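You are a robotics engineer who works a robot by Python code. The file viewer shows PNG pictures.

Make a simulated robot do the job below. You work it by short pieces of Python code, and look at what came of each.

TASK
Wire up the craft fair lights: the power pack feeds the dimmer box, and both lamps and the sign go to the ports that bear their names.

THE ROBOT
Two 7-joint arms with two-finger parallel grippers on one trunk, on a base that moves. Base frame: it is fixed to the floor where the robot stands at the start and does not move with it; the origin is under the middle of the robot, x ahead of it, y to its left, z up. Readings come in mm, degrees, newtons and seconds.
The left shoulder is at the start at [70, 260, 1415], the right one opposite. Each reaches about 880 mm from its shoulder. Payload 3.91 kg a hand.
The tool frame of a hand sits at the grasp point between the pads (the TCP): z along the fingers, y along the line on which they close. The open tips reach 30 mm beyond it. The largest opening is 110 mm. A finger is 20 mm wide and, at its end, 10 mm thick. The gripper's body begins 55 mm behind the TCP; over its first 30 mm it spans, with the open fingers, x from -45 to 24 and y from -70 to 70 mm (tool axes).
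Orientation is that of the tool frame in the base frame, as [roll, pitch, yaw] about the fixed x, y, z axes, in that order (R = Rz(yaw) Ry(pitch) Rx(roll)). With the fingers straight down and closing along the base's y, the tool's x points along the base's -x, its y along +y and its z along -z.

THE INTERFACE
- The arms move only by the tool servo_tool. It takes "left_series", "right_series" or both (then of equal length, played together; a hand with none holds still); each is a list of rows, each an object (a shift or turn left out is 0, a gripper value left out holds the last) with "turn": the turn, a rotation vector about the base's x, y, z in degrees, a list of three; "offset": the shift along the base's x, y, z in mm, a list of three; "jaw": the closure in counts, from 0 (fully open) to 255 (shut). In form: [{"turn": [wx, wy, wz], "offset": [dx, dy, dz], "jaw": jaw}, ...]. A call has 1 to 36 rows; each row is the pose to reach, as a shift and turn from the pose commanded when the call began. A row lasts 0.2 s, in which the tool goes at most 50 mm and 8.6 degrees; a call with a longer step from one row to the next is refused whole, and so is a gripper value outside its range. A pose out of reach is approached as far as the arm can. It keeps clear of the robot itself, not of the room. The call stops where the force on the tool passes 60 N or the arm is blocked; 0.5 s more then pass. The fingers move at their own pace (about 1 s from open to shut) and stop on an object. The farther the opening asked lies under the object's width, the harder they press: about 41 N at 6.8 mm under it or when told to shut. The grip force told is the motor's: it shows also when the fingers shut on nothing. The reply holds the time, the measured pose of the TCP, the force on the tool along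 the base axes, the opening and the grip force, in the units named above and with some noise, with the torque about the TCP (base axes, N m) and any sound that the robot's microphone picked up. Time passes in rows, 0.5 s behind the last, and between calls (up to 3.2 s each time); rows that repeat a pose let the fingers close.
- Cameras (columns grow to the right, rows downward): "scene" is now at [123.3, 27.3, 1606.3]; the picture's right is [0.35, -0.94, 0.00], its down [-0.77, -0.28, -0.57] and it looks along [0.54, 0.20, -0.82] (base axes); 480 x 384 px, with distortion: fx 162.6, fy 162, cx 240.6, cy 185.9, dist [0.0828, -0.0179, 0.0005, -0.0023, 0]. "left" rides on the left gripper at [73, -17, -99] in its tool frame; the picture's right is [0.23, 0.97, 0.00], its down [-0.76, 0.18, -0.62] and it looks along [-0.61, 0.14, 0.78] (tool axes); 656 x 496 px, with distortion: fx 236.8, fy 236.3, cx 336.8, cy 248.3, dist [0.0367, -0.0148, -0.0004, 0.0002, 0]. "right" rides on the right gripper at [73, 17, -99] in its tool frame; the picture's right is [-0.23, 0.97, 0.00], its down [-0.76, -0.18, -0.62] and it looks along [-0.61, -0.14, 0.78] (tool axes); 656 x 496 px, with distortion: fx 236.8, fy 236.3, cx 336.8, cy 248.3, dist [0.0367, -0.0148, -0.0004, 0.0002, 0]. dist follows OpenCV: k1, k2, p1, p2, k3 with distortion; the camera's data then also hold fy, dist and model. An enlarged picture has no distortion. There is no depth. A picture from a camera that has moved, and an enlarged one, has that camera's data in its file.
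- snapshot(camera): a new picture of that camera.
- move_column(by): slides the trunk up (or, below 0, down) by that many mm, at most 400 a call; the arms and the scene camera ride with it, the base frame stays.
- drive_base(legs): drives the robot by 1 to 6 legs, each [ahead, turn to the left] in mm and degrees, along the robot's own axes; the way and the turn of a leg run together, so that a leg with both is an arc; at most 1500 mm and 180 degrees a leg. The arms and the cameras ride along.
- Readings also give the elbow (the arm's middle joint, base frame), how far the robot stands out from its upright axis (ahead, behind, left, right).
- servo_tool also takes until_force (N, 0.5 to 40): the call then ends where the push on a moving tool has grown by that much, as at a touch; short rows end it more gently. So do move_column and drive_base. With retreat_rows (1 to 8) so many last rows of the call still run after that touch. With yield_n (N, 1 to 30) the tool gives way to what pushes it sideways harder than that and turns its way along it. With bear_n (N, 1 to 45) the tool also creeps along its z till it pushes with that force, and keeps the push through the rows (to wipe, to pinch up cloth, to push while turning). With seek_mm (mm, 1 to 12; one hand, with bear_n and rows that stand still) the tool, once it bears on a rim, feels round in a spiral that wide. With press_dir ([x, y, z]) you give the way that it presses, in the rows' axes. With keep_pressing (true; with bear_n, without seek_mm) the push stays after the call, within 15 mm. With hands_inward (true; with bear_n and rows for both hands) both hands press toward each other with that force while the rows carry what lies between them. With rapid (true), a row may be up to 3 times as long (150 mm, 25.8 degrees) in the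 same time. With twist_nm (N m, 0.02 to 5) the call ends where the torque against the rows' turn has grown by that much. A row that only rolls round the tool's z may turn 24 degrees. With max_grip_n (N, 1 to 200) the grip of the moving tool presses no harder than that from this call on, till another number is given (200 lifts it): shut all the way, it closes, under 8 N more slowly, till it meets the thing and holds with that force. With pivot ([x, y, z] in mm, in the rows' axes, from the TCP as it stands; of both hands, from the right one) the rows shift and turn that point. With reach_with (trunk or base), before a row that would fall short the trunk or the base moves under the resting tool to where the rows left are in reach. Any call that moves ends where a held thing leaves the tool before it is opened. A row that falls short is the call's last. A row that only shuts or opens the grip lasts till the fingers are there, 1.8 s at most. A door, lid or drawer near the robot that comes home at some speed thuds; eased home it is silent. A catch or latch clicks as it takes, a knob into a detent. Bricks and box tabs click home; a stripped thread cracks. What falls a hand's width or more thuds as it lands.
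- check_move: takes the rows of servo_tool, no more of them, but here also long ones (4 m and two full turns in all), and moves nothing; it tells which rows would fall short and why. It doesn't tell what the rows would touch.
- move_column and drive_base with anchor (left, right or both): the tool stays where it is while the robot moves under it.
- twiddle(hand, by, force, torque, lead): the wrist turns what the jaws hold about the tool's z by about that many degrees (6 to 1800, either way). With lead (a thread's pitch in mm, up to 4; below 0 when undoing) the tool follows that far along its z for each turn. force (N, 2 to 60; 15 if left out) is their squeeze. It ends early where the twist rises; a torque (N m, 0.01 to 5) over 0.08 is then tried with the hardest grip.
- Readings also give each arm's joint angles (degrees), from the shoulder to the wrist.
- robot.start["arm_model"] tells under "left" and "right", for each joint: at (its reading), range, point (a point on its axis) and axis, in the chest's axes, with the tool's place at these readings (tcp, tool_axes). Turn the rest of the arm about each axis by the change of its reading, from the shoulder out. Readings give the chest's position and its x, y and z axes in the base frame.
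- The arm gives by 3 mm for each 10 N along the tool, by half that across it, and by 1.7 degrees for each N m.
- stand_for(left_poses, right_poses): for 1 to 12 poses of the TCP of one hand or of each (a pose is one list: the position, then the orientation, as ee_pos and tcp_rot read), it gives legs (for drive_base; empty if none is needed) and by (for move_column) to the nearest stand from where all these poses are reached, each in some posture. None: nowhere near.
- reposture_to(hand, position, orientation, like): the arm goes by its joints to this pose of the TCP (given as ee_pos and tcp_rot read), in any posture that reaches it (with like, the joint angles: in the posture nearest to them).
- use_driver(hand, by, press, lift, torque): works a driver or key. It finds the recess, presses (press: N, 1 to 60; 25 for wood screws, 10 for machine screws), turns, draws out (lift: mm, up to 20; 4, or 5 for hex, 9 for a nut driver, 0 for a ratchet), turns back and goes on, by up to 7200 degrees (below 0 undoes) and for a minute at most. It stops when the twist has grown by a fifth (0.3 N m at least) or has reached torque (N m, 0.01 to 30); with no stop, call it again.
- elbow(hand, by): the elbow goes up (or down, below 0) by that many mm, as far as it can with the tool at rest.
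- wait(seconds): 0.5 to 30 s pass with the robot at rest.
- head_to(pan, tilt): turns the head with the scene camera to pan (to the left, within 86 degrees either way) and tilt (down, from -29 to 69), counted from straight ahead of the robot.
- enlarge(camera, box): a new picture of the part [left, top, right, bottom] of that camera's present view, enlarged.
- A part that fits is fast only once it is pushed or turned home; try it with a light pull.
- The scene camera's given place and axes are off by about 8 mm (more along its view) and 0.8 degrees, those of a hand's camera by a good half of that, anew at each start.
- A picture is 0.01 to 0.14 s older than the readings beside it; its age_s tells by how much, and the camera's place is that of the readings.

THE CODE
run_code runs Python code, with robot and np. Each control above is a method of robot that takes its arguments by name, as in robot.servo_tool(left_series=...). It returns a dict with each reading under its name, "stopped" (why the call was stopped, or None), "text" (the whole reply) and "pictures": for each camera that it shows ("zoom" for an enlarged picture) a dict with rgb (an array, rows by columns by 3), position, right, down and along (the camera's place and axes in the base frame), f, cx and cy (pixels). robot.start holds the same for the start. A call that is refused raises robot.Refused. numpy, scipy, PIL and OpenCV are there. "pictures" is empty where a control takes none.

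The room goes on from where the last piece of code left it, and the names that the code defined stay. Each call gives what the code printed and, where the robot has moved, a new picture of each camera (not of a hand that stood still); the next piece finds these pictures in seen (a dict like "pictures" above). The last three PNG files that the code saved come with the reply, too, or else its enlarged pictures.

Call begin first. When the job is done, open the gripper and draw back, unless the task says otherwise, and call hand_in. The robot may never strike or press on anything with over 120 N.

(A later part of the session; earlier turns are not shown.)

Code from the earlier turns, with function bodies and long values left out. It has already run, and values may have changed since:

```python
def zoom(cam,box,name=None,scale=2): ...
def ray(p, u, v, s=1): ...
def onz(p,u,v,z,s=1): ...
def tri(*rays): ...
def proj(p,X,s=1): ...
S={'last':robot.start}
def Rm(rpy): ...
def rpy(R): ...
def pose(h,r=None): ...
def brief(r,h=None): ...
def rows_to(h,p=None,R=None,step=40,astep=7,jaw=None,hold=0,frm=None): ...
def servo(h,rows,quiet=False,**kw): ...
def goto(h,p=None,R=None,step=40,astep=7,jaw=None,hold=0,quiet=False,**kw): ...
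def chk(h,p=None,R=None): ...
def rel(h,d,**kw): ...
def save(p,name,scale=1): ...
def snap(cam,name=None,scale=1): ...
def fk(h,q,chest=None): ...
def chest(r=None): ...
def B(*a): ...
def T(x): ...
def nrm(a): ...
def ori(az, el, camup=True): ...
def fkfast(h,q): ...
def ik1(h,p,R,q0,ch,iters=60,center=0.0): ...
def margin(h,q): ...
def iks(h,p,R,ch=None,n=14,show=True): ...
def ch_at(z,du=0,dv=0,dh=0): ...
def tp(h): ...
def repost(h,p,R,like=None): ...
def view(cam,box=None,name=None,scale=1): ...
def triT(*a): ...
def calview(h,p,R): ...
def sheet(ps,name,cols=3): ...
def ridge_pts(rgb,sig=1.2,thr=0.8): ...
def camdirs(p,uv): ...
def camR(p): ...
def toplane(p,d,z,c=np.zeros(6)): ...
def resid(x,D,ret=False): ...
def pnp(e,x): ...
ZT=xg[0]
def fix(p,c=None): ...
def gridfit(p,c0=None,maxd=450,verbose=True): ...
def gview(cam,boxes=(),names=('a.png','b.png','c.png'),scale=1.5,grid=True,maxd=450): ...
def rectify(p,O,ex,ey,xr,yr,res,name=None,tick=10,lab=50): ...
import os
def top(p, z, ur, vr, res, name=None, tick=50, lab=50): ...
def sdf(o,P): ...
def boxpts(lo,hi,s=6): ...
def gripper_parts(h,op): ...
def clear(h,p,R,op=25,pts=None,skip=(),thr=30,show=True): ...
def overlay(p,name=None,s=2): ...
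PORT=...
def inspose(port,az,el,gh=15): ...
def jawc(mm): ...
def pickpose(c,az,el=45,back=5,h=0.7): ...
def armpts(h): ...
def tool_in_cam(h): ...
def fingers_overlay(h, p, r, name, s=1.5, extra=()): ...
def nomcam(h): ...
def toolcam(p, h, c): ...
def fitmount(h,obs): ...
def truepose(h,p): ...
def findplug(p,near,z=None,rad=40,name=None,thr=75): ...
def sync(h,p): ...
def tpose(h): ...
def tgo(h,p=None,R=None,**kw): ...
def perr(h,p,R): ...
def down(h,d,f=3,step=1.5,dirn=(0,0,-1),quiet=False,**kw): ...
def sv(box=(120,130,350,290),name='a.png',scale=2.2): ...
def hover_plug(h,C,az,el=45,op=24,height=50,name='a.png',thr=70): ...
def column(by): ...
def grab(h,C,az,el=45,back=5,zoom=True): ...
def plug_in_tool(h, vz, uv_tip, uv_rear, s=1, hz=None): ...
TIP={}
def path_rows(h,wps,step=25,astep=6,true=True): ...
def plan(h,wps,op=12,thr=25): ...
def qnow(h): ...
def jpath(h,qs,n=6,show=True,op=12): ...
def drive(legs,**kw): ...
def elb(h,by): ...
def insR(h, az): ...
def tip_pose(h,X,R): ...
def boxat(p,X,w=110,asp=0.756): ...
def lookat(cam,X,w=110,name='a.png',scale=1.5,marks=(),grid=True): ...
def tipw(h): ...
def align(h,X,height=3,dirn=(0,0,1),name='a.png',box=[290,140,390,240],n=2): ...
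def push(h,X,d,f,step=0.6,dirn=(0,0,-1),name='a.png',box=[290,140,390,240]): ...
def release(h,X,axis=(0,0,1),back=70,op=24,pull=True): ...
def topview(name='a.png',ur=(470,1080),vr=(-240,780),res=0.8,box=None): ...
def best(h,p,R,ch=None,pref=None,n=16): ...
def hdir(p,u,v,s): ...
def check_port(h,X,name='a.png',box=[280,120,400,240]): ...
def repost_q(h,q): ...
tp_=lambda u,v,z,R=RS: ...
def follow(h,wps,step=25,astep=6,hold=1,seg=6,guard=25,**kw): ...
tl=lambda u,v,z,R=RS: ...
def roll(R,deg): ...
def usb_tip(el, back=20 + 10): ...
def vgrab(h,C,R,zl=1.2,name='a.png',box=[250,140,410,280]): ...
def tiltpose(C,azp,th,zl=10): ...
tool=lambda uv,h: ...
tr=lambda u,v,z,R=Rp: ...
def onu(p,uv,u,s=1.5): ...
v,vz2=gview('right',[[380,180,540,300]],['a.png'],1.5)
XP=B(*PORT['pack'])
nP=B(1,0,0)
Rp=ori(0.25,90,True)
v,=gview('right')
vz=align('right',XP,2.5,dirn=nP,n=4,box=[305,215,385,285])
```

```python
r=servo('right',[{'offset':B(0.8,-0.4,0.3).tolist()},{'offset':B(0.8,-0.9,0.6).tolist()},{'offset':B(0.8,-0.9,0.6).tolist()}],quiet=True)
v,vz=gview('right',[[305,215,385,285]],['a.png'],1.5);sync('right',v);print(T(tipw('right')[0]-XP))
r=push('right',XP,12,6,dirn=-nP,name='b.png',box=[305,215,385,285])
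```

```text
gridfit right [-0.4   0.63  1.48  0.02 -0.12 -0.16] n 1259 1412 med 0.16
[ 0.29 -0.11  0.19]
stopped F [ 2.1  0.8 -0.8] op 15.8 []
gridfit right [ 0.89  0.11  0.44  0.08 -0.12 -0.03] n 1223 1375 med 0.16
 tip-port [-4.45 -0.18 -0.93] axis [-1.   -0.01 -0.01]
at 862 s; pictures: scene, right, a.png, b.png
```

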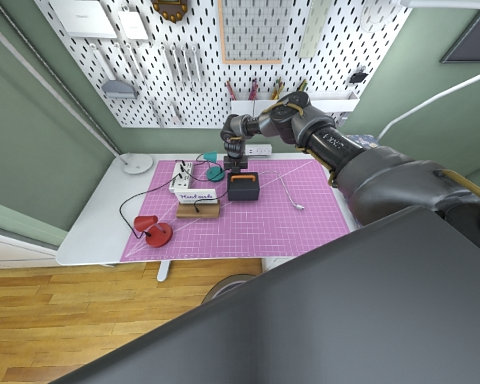

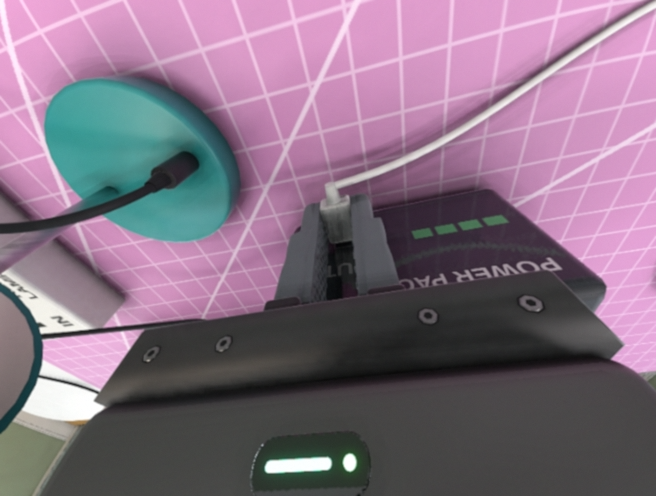

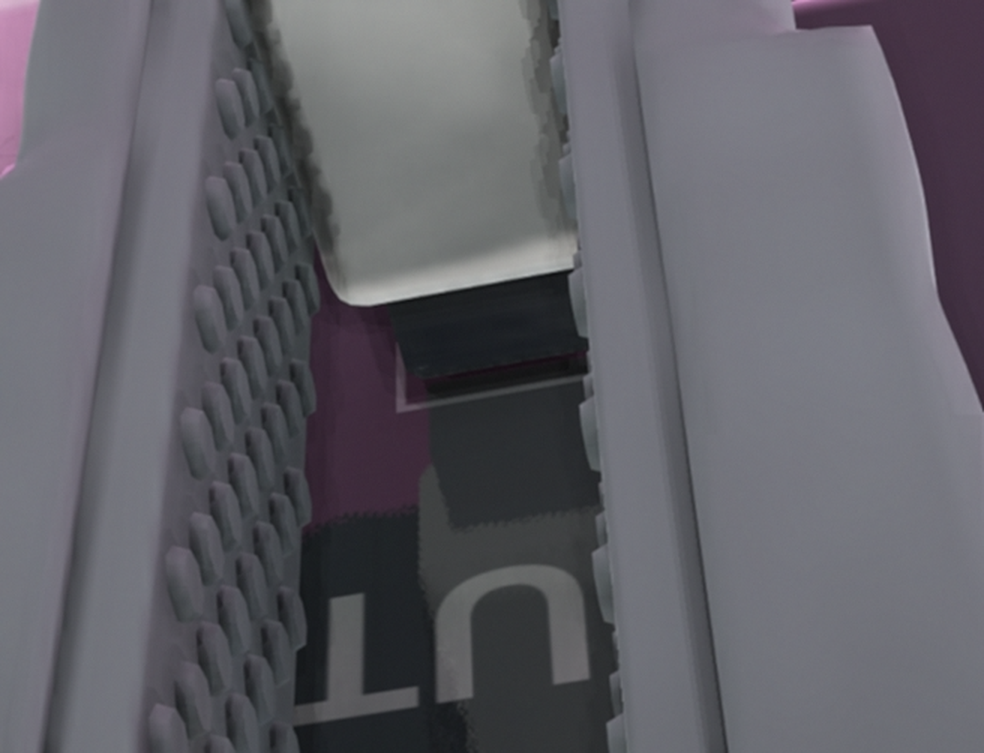

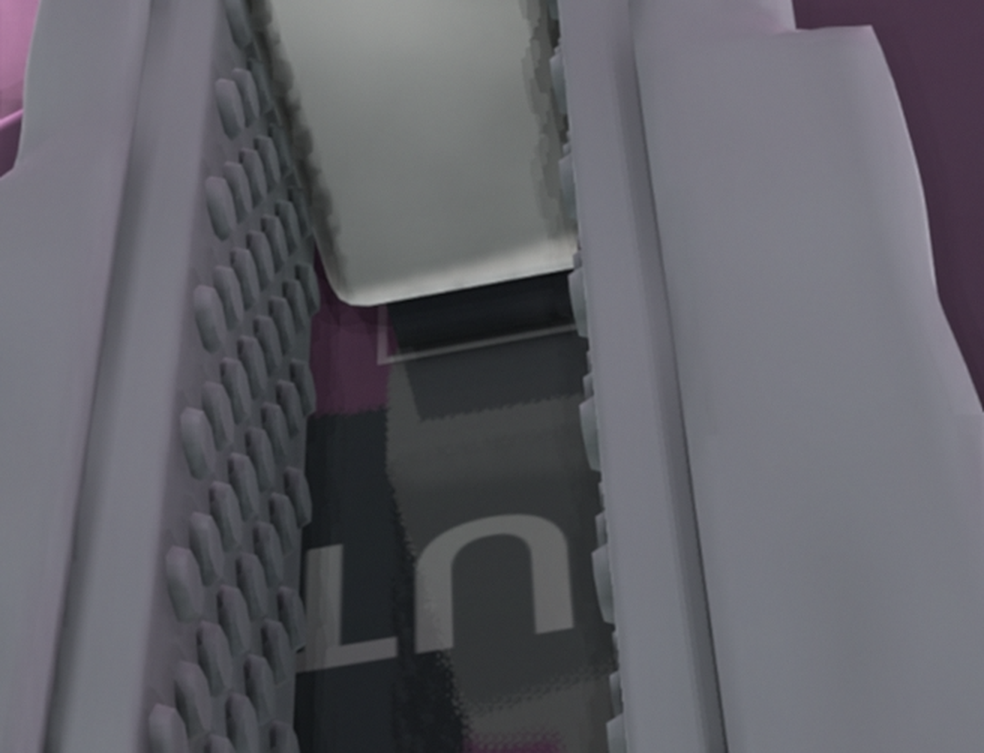

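```python
r=push('right',XP,9.5,18,dirn=-nP,name='a.png',box=[305,215,385,285])
v,vz2=gview('right',[[380,160,540,280]],['t_.png'],1.5);os.remove('t_.png')
top(vz2,ZT+1,(820,880),(160,270),0.12,'b.png',tick=10,lab=10)
```

```text
ran out F [ 8.4  2.  -0.6] op 15.8 []
gridfit right [-0.14 -0.73 -0.3   0.12 -0.08 -0.11] n 1227 1370 med 0.15
 tip-port [-9.55  0.34 -0.96] axis [-1.   -0.01 -0.01]
gridfit right [-0.15 -0.69 -0.31  0.13 -0.08 -0.11] n 1193 1379 med 0.16
at 866 s; pictures: scene, right, a.png, b.png
```

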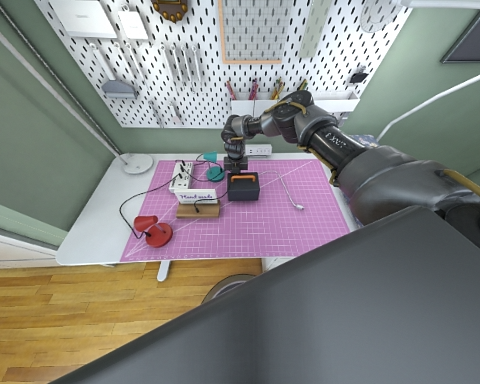

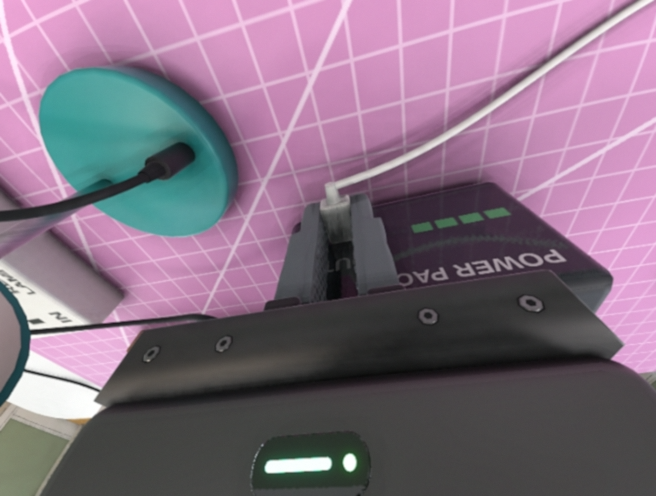

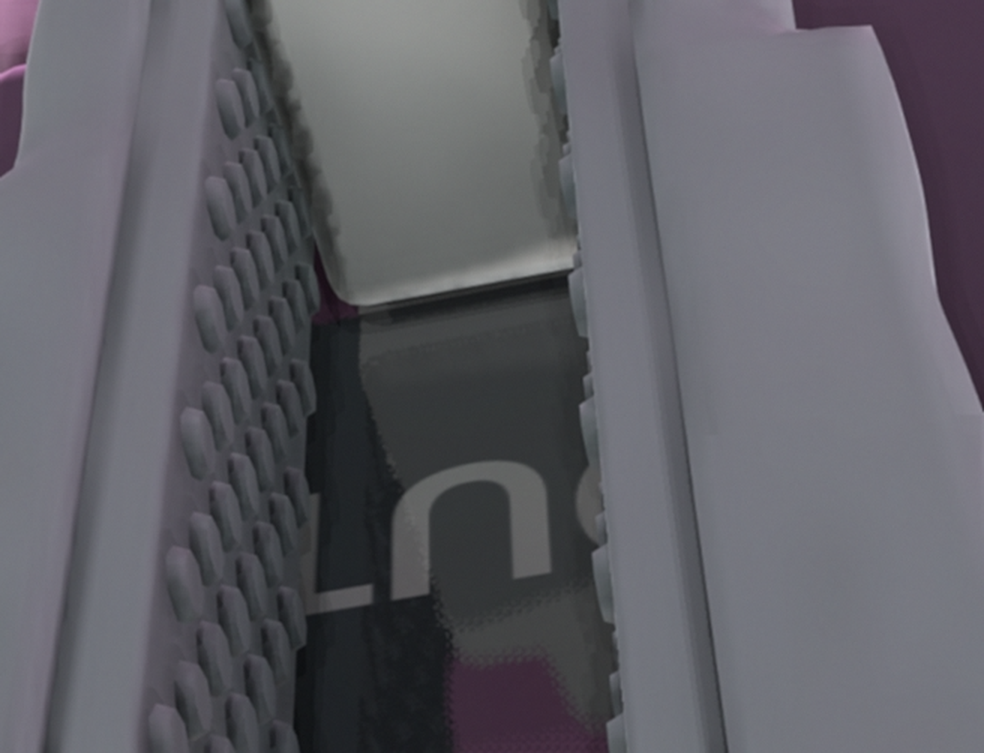

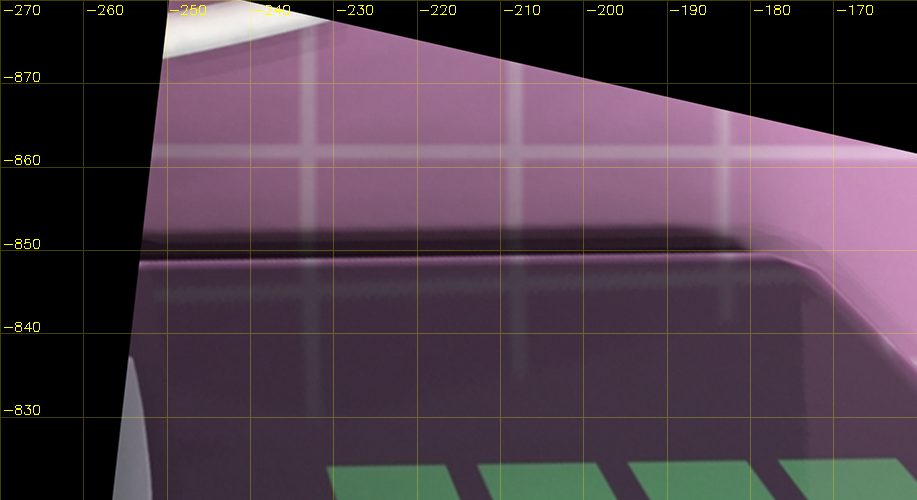

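```python
r=push('right',XP,2.5,18,dirn=-nP,name='a.png',box=[305,215,385,285])
v,vz2=gview('right',[[380,160,540,280]],['t_.png'],1.5);os.remove('t_.png')
top(vz2,ZT+1,(820,880),(160,270),0.12,'b.png',tick=10,lab=10)
```

```text
ran out F [11.5 -0.1  0.2] op 15.8 ['heard: snap']
gridfit right [ 0.38 -1.79  0.16  0.01 -0.11 -0.04] n 1196 1371 med 0.16
 tip-port [-11.24   0.38  -0.96] axis [-1.   -0.01 -0.01]
gridfit right [ 0.37 -1.79  0.16  0.01 -0.11 -0.04] n 1156 1365 med 0.16
at 867 s; pictures: scene, a.png, b.png
```

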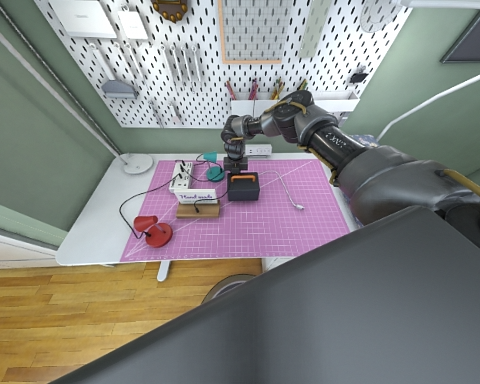

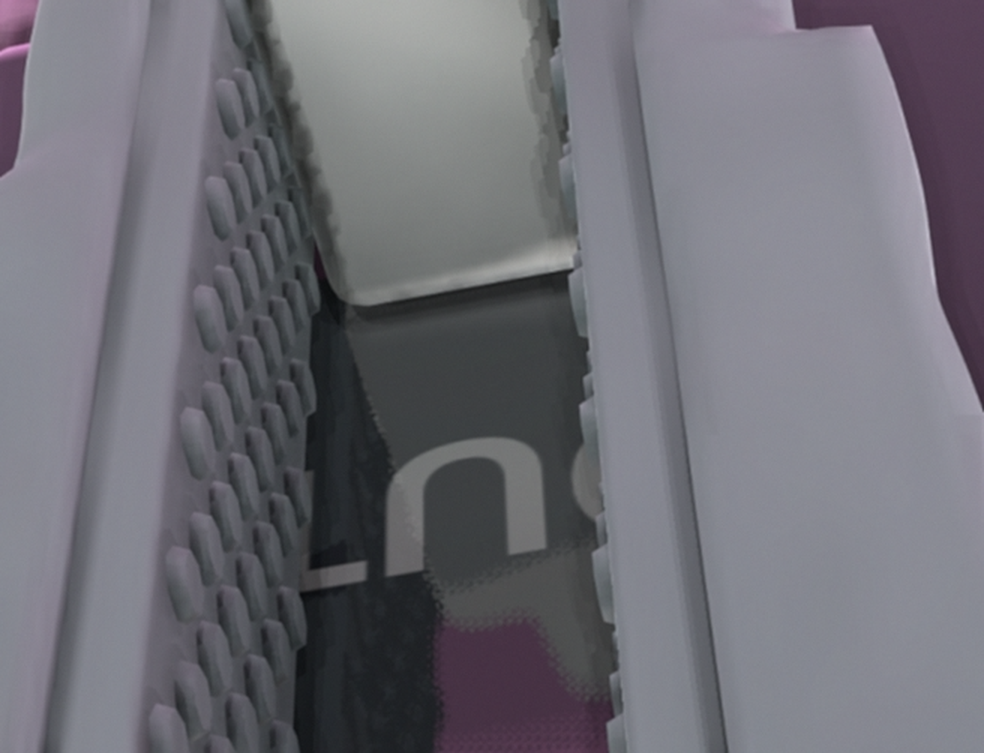

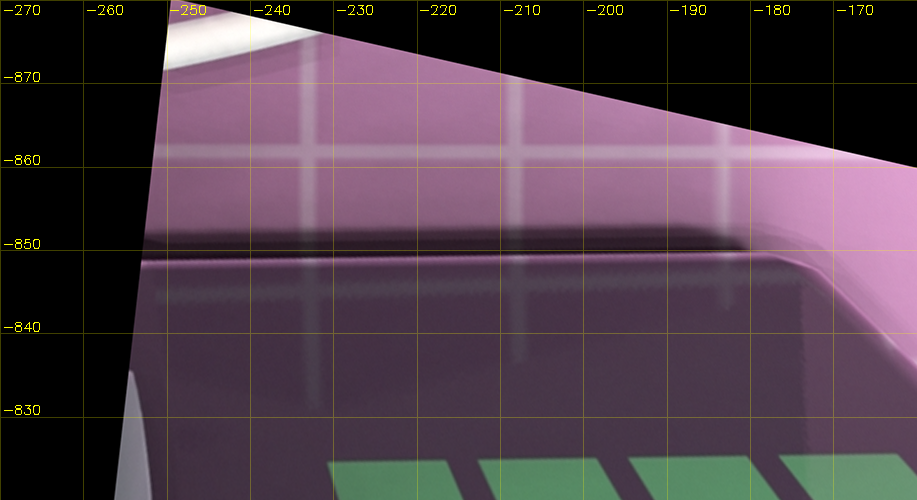

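```python
release('right',XP,axis=nP,op=25,back=70)
v,vz=gview('right',[[270,130,420,270]],['a.png'],1.5);sync('right',v)
```

```text
eased F [ 0.6 -0.  -1.6] tip [-11.2   0.4  -0.9]
pull held [ 0.2 -0.7 -0.3] tip [-11.2   0.4  -1. ] []
reseat True [ 2.3  2.4 -2. ] tip [-11.4   0.4  -0.8] []
backed None [ 0.1 -0.5  0.3] []
gridfit right [ 0.23 -0.39 -0.18 -0.01 -0.04 -0.04] n 1337 1466 med 0.17
at 877 s; pictures: scene, right, a.png
```

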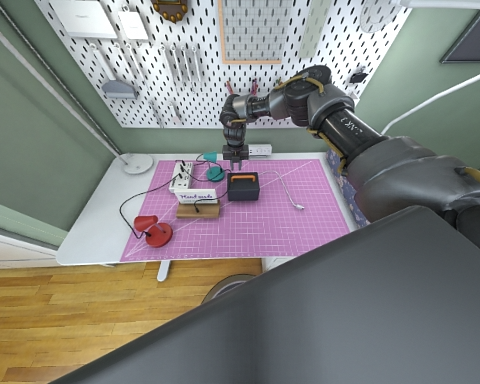

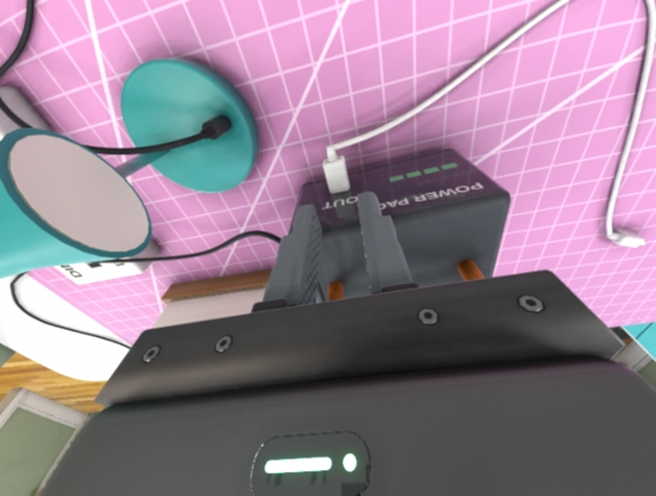

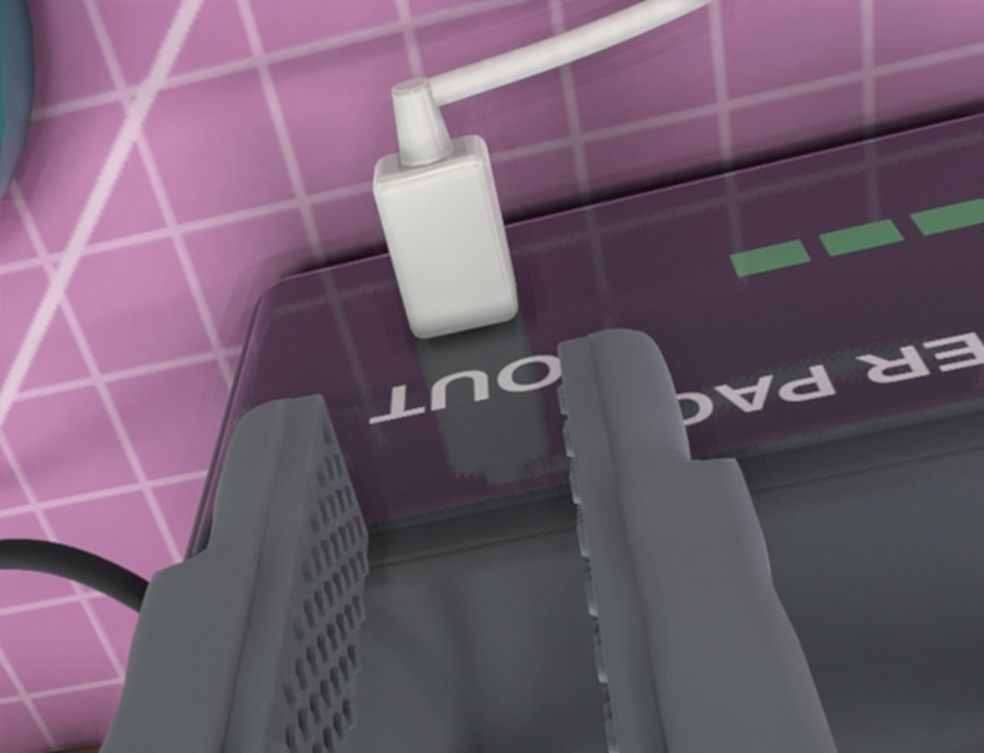

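```python
wps=[(B(860,250,880),ori(0,90,True)),(B(780,60,900),ori(15,85,True))]
plan('right',wps+[(B(810,10,1000),ori(32,55,True))],op=25,thr=40)
```

```text
every row is in reach
  path clear [((24.2, 0), ('finger', 'pack')), ((37.0, 6), ('finger', 'handle'))] of 19
at 877 s; pictures: scene
```

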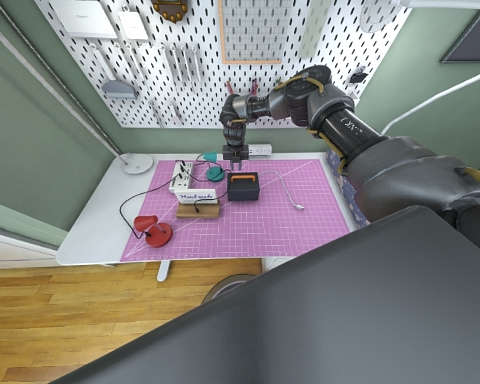

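```python
ok=follow('right',wps,hold=2)
z=lookat('right',B(705,-15,702),w=70,name='a.png',scale=1)
top(z,ZT+17.5,(665,745),(-55,25),0.12,'b.png',tick=10,lab=10)
```

```text
right [859. 250. 878.] err 2.1 0.3 F [-0.9, 0.1, 0.6] op 25.0 j [95, 22, -116, 77, -68, 10, -13] elb [ 755.   59. 1224.] cz 1204.0
right [781.  59. 898.] err 2.1 0.1 F [0.3, -0.1, 0.3] op 25.0 j [104, 56, -120, 117, -68, -5, -25] elb [ 697. -156. 1246.] cz 1201.5
gridfit right [ 2.5   0.26  0.33  0.12 -0.15 -0.08] n 1542 1606 med 0.17
at 882 s; pictures: scene, right, a.png, b.png
```

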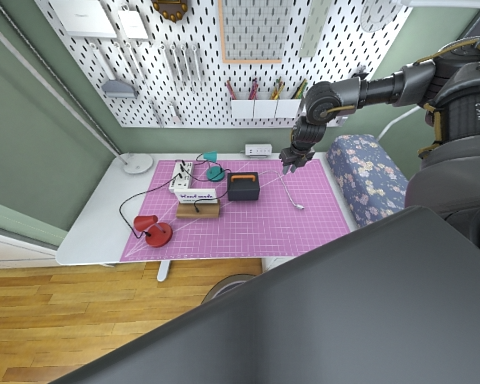

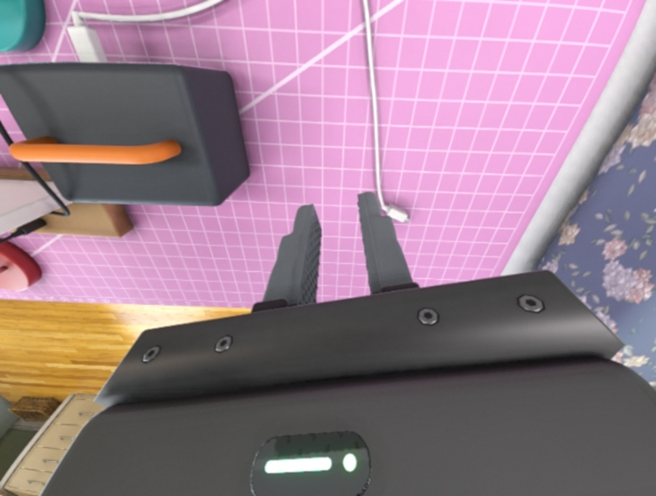

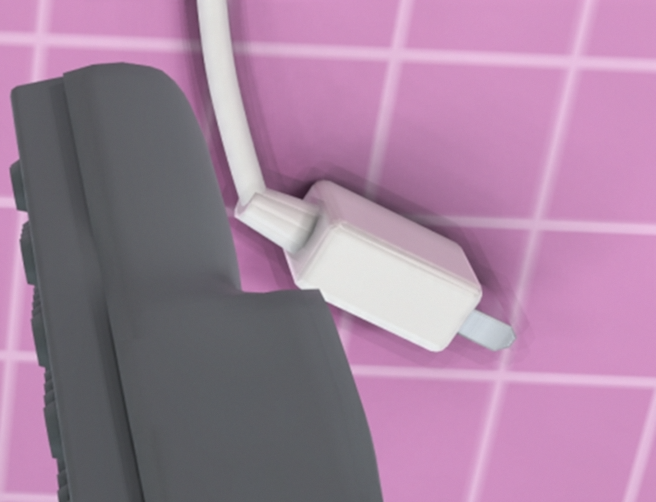

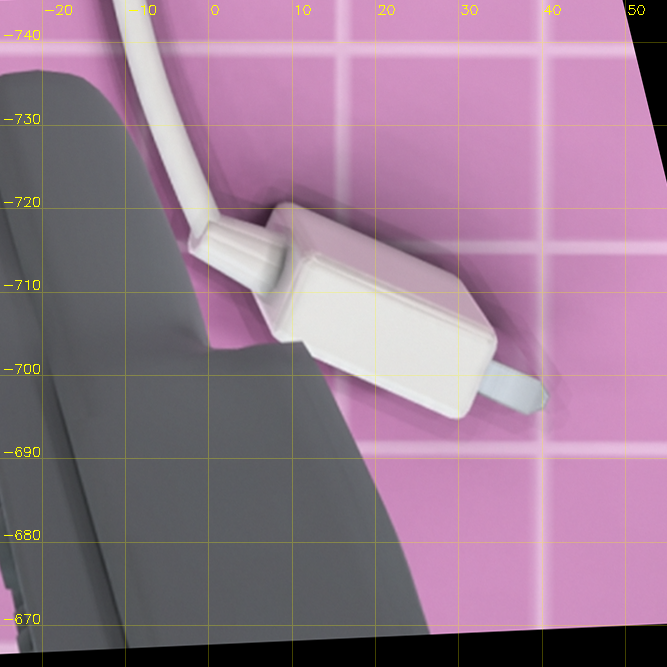

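```python
CA=B(704.3,-21,ZT+9);azA=-114
def upick(C,az,el=45,back=4,h=0.7):
    R=ori(az,el,True);a=B(np.cos(np.radians(az)),np.sin(np.radians(az)),0)
    L=np.array(C,float)-back*a;L[2]=ZT+h
    return L-R@np.array([-10,0,30.]),R
hd=21.4
for H in (-32,-45,-58):
  for cz in (1200,1130):
    ch=ch_at(cz,0,0,H-hd);print('heading',H,cz)
    for el in (45,55):
        p,R=upick(CA,azA,el);q=best('left',p,R,ch,pref=np.array([70,50,-90,80,-30,30,-90]))
        if q is not None: print('     ',el,clear('left',p,R,22,np.array(fk('left',q,ch)[2]),show=False,thr=50)[:4])
    print(' IN',end='');best('left',B(824,585,778),ori(-90,45,False),ch)
```

```text
heading -32 1200
  best margin 45 [  62.   23. -100.   73.  -26.    9. -127.] elbow [ 745.  370. 1028.]
      45 [(0.7, 'finger', 'table'), (28.1, 'wrist', 'handle'), (29.8, 'fore', 'handle'), (30.4, 'wrist', 'pack')]
  best margin 43 [  63.   20.  -93.   72.  -41.   -0. -128.] elbow [ 740.  346. 1030.]
      55 [(0.7, 'finger', 'table')]
 IN  best margin 60 [ 26.  87. -78.  77. -12.  46.  38.] elbow [ 636.  739. 1158.]
heading -32 1130
  best margin 50 [  67.   27.  -95.   84.  -33.    5. -122.] elbow [763. 388. 991.]
      45 [(0.7, 'finger', 'table'), (28.1, 'wrist', 'handle'), (28.6, 'fore', 'handle'), (30.4, 'wrist', 'pack')]
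  best margin 39 [  70.   23.  -93.   83.  -45.   -1. -119.] elbow [ 762.  357. 1004.]
      55 [(0.7, 'finger', 'table')]
 IN  best margin 51 [ 10.  96. -60.  86. -11.  46.  43.] elbow [ 625.  749. 1148.]
heading -45 1200
  best margin 41 [  50.   42.  -83.   87.  -29.    0. -131.] elbow [ 776.  381. 1007.]
      45 [(0.7, 'finger', 'table'), (27.5, 'fore', 'handle'), (28.1, 'wrist', 'handle'), (30.4, 'wrist', 'pack')]
  best margin 47 [  57.   39.  -88.   88.  -37.   -7. -124.] elbow [ 785.  348. 1028.]
      55 [(0.7, 'finger', 'table')]
 IN  best margin 31 [-14.  90. -82.  71.  53.  43.  73.] elbow [ 714.  655. 1170.]
heading -45 1130
  best margin 46 [  57.   46.  -84.   98.  -33.   -3. -122.] elbow [797. 392. 979.]
      45 [(0.7, 'finger', 'table'), (26.9, 'fore', 'handle'), (28.1, 'wrist', 'handle'), (30.4, 'wrist', 'pack')]
  best margin 38 [  62.   42.  -83.   97.  -46.   -9. -116.] elbow [800. 358. 989.]
      55 [(0.7, 'finger', 'table')]
 IN  best margin 24 [  85.  114. -123.   84.  -34.   48.   26.] elbow [ 611.  729. 1125.]
heading -58 1200
  best margin 46 [  47.   59.  -91.   98.  -13.   -2. -125.] elbow [ 820.  355. 1048.]
      45 [(0.7, 'finger', 'table'), (27.0, 'fore', 'handle'), (28.1, 'wrist', 'handle'), (30.4, 'wrist', 'pack')]
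  best margin 44 [  43.   56.  -76.  100.  -34.  -12. -123.] elbow [ 813.  344. 1032.]
      55 [(0.7, 'finger', 'table')]
 IN  best margin 11 [ 108.  127. -136.   61.  -60.   50.   -4.] elbow [ 636.  662. 1113.]
heading -58 1130
  best margin 36 [  47.   64.  -79.  108.  -25.   -6. -121.] elbow [ 827.  380. 1002.]
      45 [(0.7, 'finger', 'table'), (26.3, 'fore', 'handle'), (28.1, 'wrist', 'handle'), (30.4, 'wrist', 'pack')]
  best margin 35 [  52.   60.  -77.  109.  -40.  -13. -114.] elbow [ 830.  350. 1003.]
      55 [(0.7, 'finger', 'table')]
 IN  best margin 17 [  90.  130. -125.   75.  -49.   53.   10.] elbow [ 616.  681. 1112.]
at 882 s; pictures: none, as the robot has not moved
```

```python
ok=follow('right',[(B(810,10,1000),ori(32,55,True))])
for dh in range(0,-60,-9):
    ch=ch_at(chest()[0][2],0,0,dh)
    print(dh,[ (T(fk(h,qnow(h),ch)[0]).round(0).tolist(),clear(h,*fk(h,qnow(h),ch)[:2],25,np.array(fk(h,qnow(h),ch)[2]),show=False,thr=80)[:2]) for h in ('left','right')])
```

```text
right [ 811.   11. 1000.] err 1.6 0.5 F [-0.5, 0.0, 0.0] op 25.0 j [116, 81, -114, 129, -60, -17, -57] elb [ 586. -280. 1228.] cz 1203.4
0 [([451.0, 837.0, 1019.0], []), ([812.0, 11.0, 999.0], [])]
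-9 [([539.0, 793.0, 1019.0], []), ([767.0, -79.0, 999.0], [])]
-18 [([620.0, 736.0, 1019.0], []), ([708.0, -161.0, 999.0], [])]
-27 [([691.0, 666.0, 1019.0], []), ([637.0, -233.0, 999.0], [])]
-36 [([749.0, 587.0, 1019.0], []), ([556.0, -294.0, 999.0], [])]
-45 [([795.0, 499.0, 1019.0], []), ([466.0, -340.0, 999.0], [])]
-54 [([827.0, 405.0, 1019.0], []), ([371.0, -372.0, 999.0], [])]
at 884 s; pictures: scene, right
```

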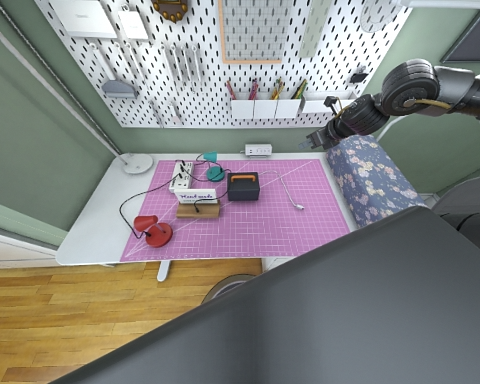

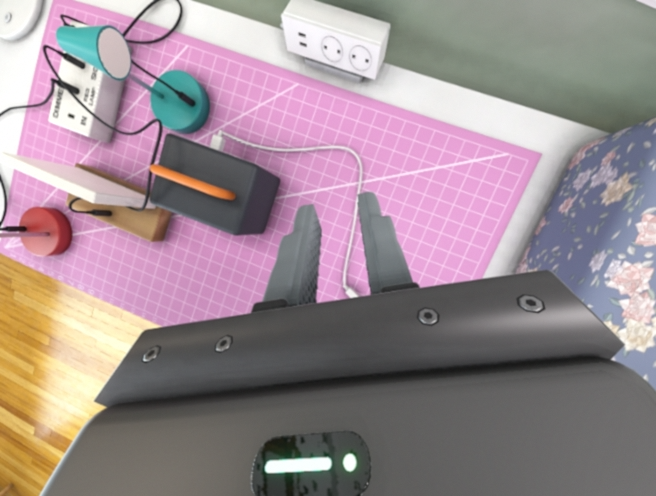

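```python
r=drive([[0,-54]])
r=robot.head_to(pan=28,tilt=55);S['last']=r
v,=gview('left');sync('left',v)
pA,RA=upick(CA,azA,47)
qA=best('left',pA+[0,0,150],RA,chest(),pref=np.array([70,40,-95,90,-30,10,-120]))
ps=jpath('left',[qA],8,op=22)
```

```text
chest [ 215.  252. 1203.] hd -32.8 L [ 829.  403. 1019.] R [ 369. -373.  998.] None
gridfit left [-0.26 -1.18 -0.57 -0.07  0.13  0.03] n 445 459 med 0.16
  best margin 42 [  74.   30.  -90.   93.  -42.    2. -114.] elbow [ 779.  393. 1107.]
[ 841.  360. 1011.] az -65 el 51 plug dir [ 0.52  0.15 -0.84] elb [ 662.  719. 1208.] []
[849. 314. 998.] az -71 el 52 plug dir [ 0.71 -0.01 -0.71] elb [ 700.  682. 1210.] []
[849. 263. 982.] az -77 el 53 plug dir [ 0.78 -0.25 -0.57] elb [ 732.  639. 1205.] []
[840. 209. 962.] az -84 el 53 plug dir [ 0.73 -0.53 -0.43] elb [ 758.  593. 1194.] []
[823. 154. 939.] az -92 el 53 plug dir [ 0.54 -0.78 -0.3 ] elb [ 776.  544. 1178.] []
[795. 100. 916.] az -100 el 51 plug dir [ 0.26 -0.95 -0.19] elb [ 786.  493. 1157.] []
[758.  46. 893.] az -107 el 50 plug dir [-0.08 -0.99 -0.1 ] elb [ 787.  443. 1133.] []
[711.  -5. 872.] az -114 el 47 plug dir [-0.41 -0.91 -0.03] elb [ 779.  393. 1107.] []
at 888 s; pictures: scene, right, left
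```

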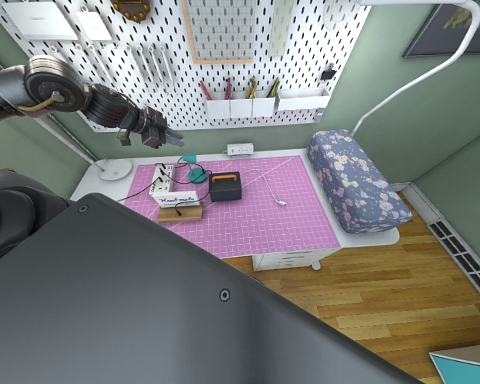

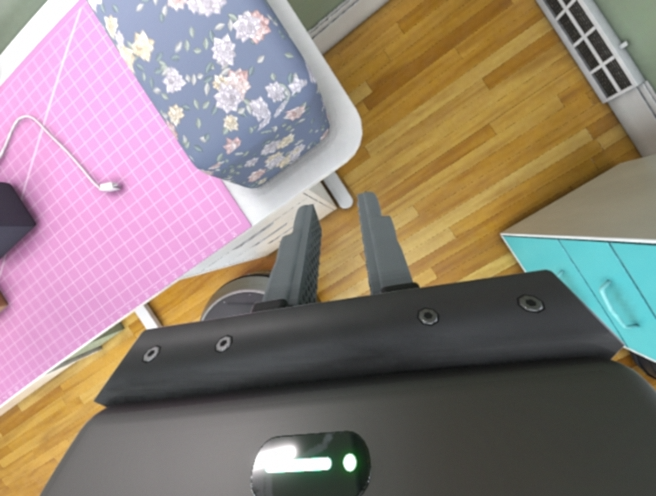

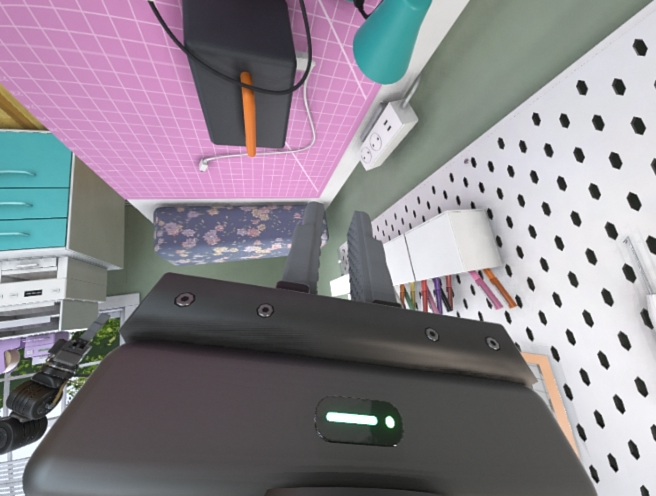

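```python
r=repost_q('left',qA)
if r is not None:
    v,=gview('left');sync('left',v)
    r=servo('left',[{'jaw':jawc(22)}],quiet=True)
    plan('left',[(pA+[0,0,45],RA),(pA,RA)],op=22,thr=40)
```

```text
left pos [701.3, 118.7, 872.9] rot [179.9, -43.0, -104.1] F [-0.6, 0.7, -0.2] T [0.02, -0.01, 0.01] open 18.6 gf 0.0
    j [73.3, 30.4, -89.8, 93.1, -42.4, 2.0, -114.3] elb [698.0, 522.7, 1109.1]
gridfit left [-1.24 -1.57  0.97  0.19  0.09  0.09] n 973 916 med 0.12
every row is in reach
  path clear [((0.7, 8), ('finger', 'table')), ((35.5, 8), ('wrist', 'handle')), ((37.7, 8), ('wrist', 'pack'))] of 8
at 893 s; pictures: scene, left
```

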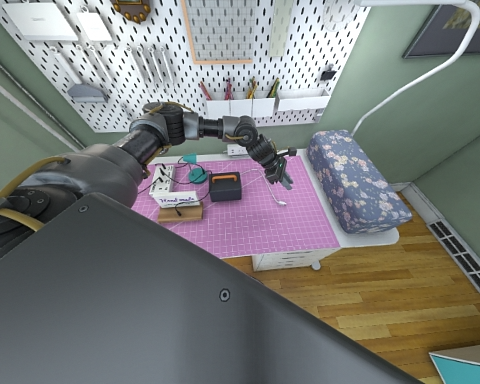

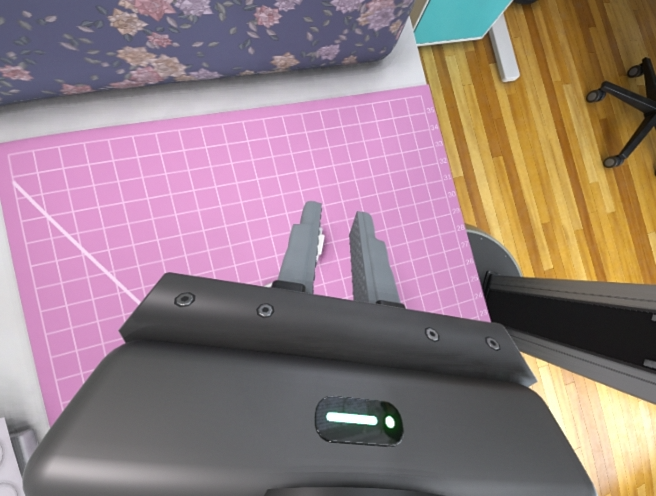

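```python
ok=follow('left',[(pA+[0,0,40],RA)],step=15,hold=2)
v,vz=gview('left',[[270,160,410,290]],['a.png'],1);sync('left',v)
top(vz,ZT+17.5,(665,745),(-55,25),0.12,'b.png',tick=10,lab=10)
clear('left',*tpose('left'),op=22,pts=np.array(armpts('left')),thr=80)
```

```text
left [711.  -4. 765.] err 2.8 0.3 F [-0.8, -0.3, 0.1] op 21.6 j [64, 26, -94, 80, -34, 4, -125] elb [ 756.  380. 1045.] cz 1204.9
gridfit left [ 0.13 -2.81  0.25  0.08  0.04  0.06] n 1461 1449 med 0.11
   clear [(42.4, 'finger', 'table'), (60.0, 'wrist', 'handle'), (64.2, 'fore', 'handle'), (72.2, 'wrist', 'pack'), (76.5, 'fore', 'pack'), (79.0, 'palm', 'pack'), (79.3, 'box', 'pack')]
at 896 s; pictures: scene, left, a.png, b.png
```

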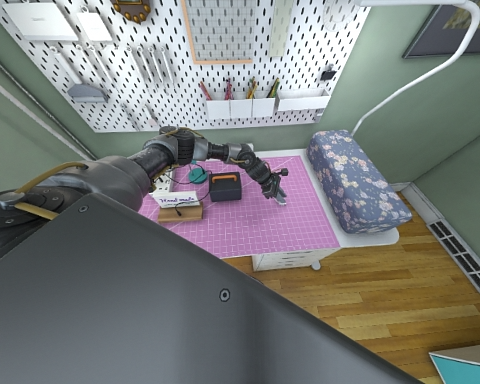

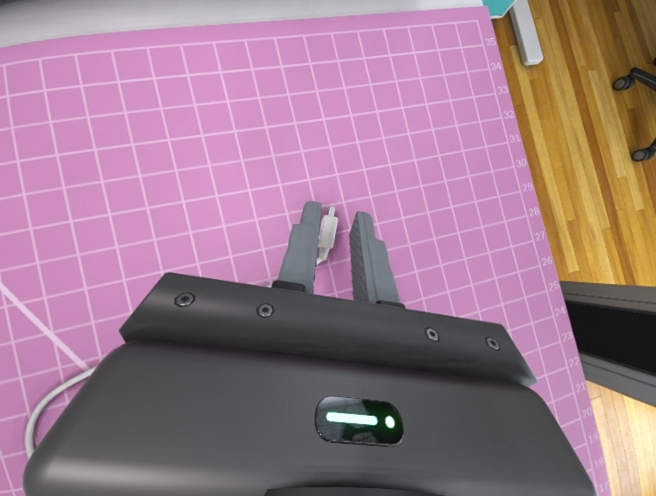

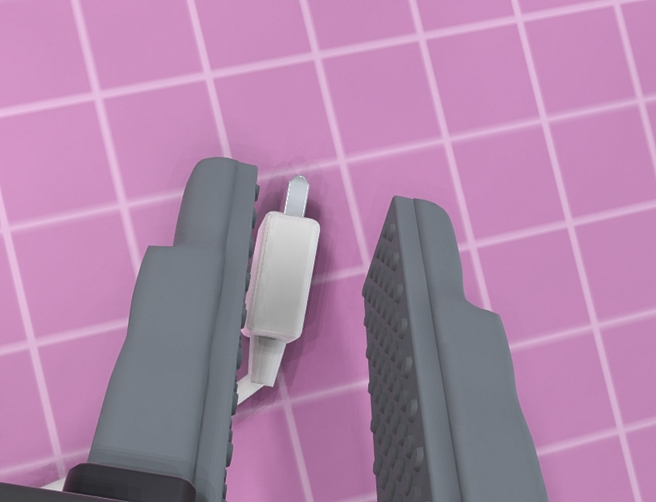

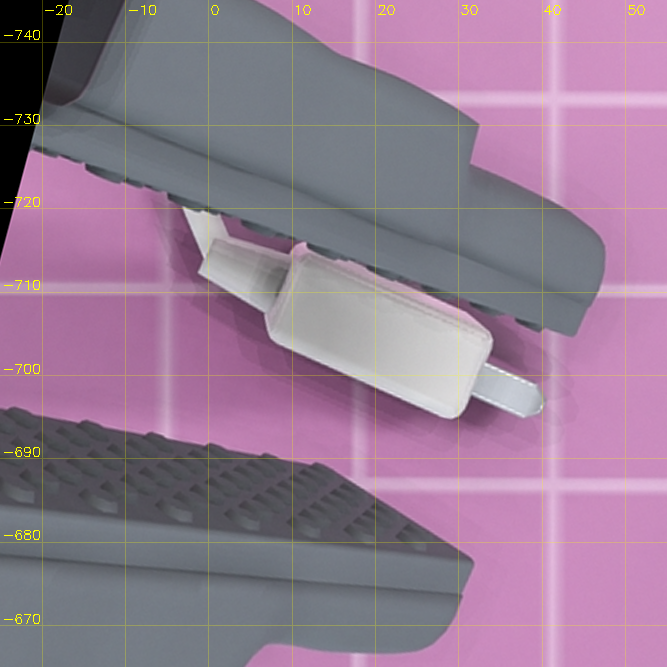

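```python
CA=B(704.6,-20.5,ZT+9);pA,RA=upick(CA,-114,47,back=6.5)
h='left'
r=tgo(h,pA+[0,0,22],RA,step=8,hold=2,quiet=True)
v,=gview(h);sync(h,v);perr(h,pA+[0,0,22],RA)
r=tgo(h,pA+[0,0,4],RA,step=4,hold=1,quiet=True,until_force=3)
r=down(h,8,3,0.7,quiet=True);print('touch:',bool(r['stopped']),r[h+'_force']);perr(h,pA,RA)
r=servo(h,[{'offset':[0,0,0.6]},{'offset':[0,0,0.6],'jaw':255}]+[{'offset':[0,0,0.6],'jaw':255}]*3)
v,vz=gview(h,[[290,160,390,260]],['a.png'],1.5);sync(h,v);zGA=vz
```

```text
gridfit left [-0.48 -2.53  0.76  0.22  0.06  0.14] n 1606 1591 med 0.11
  err(table frame) [ 1.1 -0.4 -1.8] [-0.1 -0.3  0.1]
touch: True [-0.8, 0.0, 0.5]
  err(table frame) [-1.6  2.  -2.2] [ 0.4  0.1 -0. ]
left pos [701.7, 123.0, 721.8] rot [179.8, -42.4, -104.0] F [0.8, 0.8, 0.4] T [0.01, -0.01, -0.02] open 10.6 gf 41.0
    j [60.6, 23.9, -95.4, 73.2, -31.3, 6.3, -129.6] elb [667.4, 491.5, 1026.2]
    ["left joints allow a turn about the tool's z of: [70.0, -360.0]"]
gridfit left [-0.35 -1.68  1.05  0.15  0.02  0.08] n 1725 1775 med 0.11
at 903 s; pictures: scene, left, a.png
```

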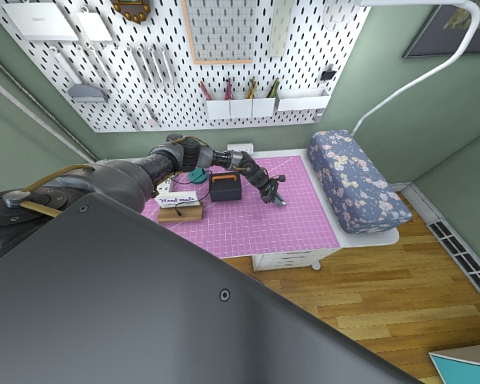

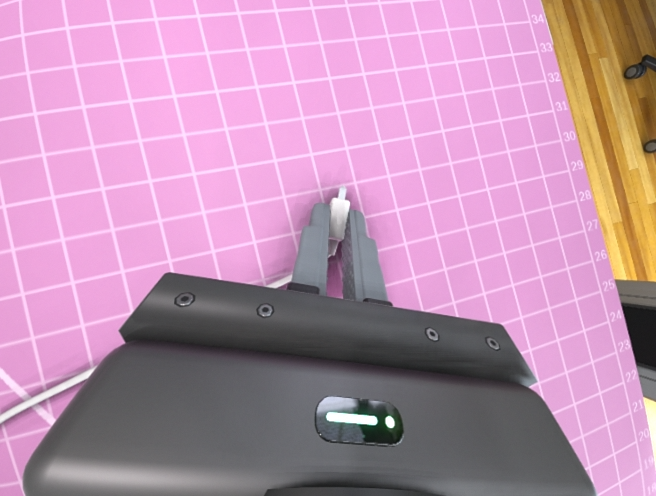

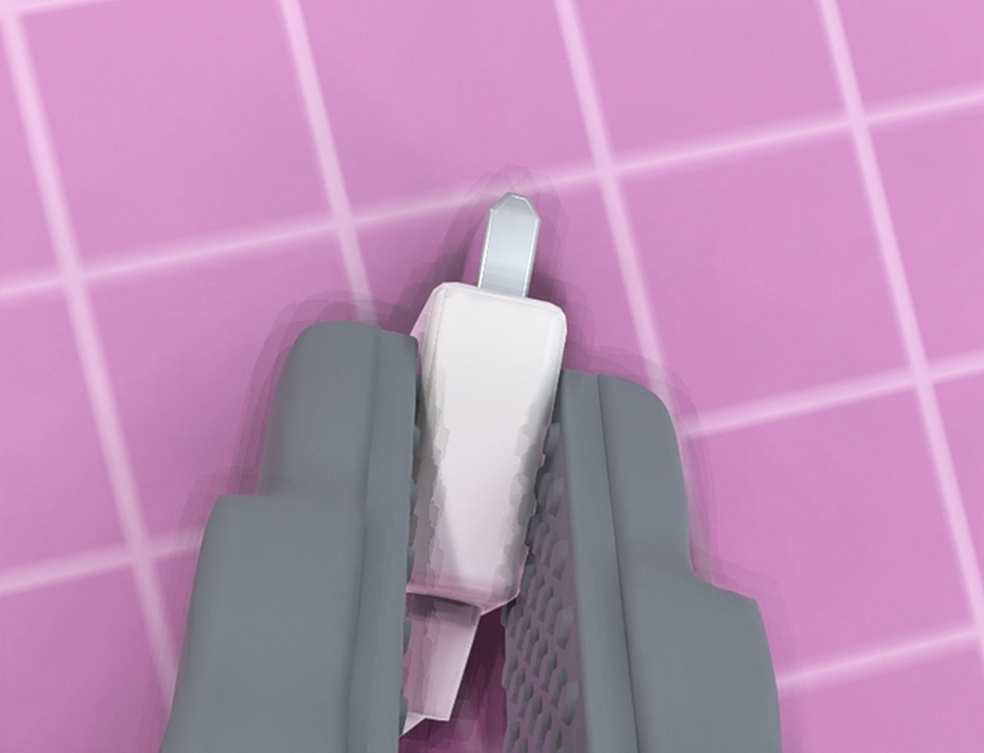

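```python
P,R=truepose('left',vz)
tool=lambda uv,h:R.T@(onz(vz,*uv,ZT+h,1.5)-P)
for n,uv,h in [('tip top',(518,193),14.4),('blade base top',(503,291),14.4),('front top L',(440,285),16.5),('front top R',(565,310),16.5),('rear top',(465,597),16.5),('relief end',(425,718),8.4)]:
    print(n,tool(uv,h).round(2))
up=R.T@np.array([0,0,1.])
tip=tool((518,193),14.4)-6*up
ax=R.T@B(np.cos(np.radians(-114)),np.sin(np.radians(-114)),0)
print(tip,ax,up)
TIP['left']=(tip*np.array([1,0,1]),nrm(ax*np.array([1,0,1])))
Ri=insR('left',-90);print(T(Ri[:,2]))
pI=tip_pose('left',B(*PORT['dIN'])-[0,0,10],Ri);print(T(pI));clear('left',pI,Ri,11,thr=50)
qI=best('left',pI+[0,0,120],Ri,chest(),pref=np.array([60,90,-95,85,-20,45,40]))
```

```text
tip top [20.79 -0.08 38.5 ]
blade base top [14.45  0.12 32.67]
front top L [14.95 -5.43 30.24]
front top R [15.07  5.32 30.41]
rear top [-3.65  1.2  13.16]
relief end [-16.53   0.7   12.31]
[16.73 -0.11 42.92] [ 0.74 -0.01  0.68] [ 0.68  0.   -0.74]
[ 0.   -0.74 -0.68]
[824.05 581.5  764.57]
   clear [(3.9, 'finger', 'dimmer'), (44.0, 'finger', 'table')]
  best margin 47 [ 24. 100. -72.  89. -11.  49.  45.] elbow [ 615.  752. 1240.]
at 903 s; pictures: none, as the robot has not moved
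```

```python
wps=[(pA+[0,0,40],RA),(B(740,40,900),ori(-110,45,True)),(B(790,170,1050),ori(-100,35,True)),(B(810,330,1090),ori(-95,30,True)),(B(815,480,1040),ori(-90,35,True)),(B(815,600,940),ori(-88,43,True))]
for p,R in wps:
    q=best('left',p,R,chest(),pref=np.array([70,60,-95,90,-30,30,-110]))
    print('    dist',np.linalg.norm(p+R@np.array([-16,0,12])-B(888,281,735)).round(0),clear('left',p,R,11,np.array(fk('left',q,chest())[2]),show=False,thr=80)[:3])
plan('left',wps,op=11,thr=40)
```

```text
best margin 46 [  64.   26.  -94.   80.  -33.    4. -126.] elbow [ 756.  379. 1047.]
    dist 330.0 [(40.7, 'finger', 'table'), (57.2, 'wrist', 'handle'), (61.2, 'fore', 'handle')]
  best margin 38 [  71.   39.  -82.   99.  -46.    2. -114.] elbow [ 781.  450. 1107.]
    dist 315.0 []
  best margin 29 [  74.   64.  -67.  115.  -47.   13. -102.] elbow [ 749.  607. 1164.]
    dist 330.0 []
  best margin 28 [  46.   90.  -40.  116.  -39.   32. -107.] elbow [ 647.  732. 1207.]
    dist 347.0 []
  best margin 29 [   4.  118.  -52.  109.   16.   45. -107.] elbow [ 608.  717. 1364.]
    dist 355.0 []
  best margin 38 [  17.  109.  -70.   94.    0.   51. -126.] elbow [ 600.  750. 1299.]
    dist 378.0 []
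every row is in reach
  path clear [((13.4, 0), ('finger', 'table'))] of 46
at 903 s; pictures: scene
```

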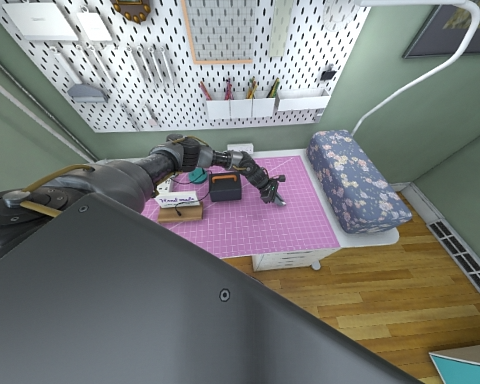

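```python
ok=follow('left',wps[:1],step=8)
ok=ok and follow('left',wps[1:3],step=20)
z=view('scene',[160,100,320,228],'a.png',2)
```

```text
left [713.  -3. 762.] err 0.7 0.2 F [1.0, -0.8, 0.4] op 10.6 j [63, 27, -94, 80, -34, 4, -126] elb [ 756.  384. 1047.] cz 1204.9
left [741.  41. 899.] err 1.6 0.3 F [0.3, -0.3, 0.0] op 10.6 j [74, 40, -87, 100, -43, 2, -112] elb [ 786.  449. 1120.] cz 1204.9
left [ 790.  168. 1051.] err 2.7 0.4 F [-0.2, 0.0, -0.2] op 10.6 j [81, 65, -77, 116, -43, 13, -102] elb [ 749.  611. 1183.] cz 1206.4
at 911 s; pictures: scene, left, a.png
```

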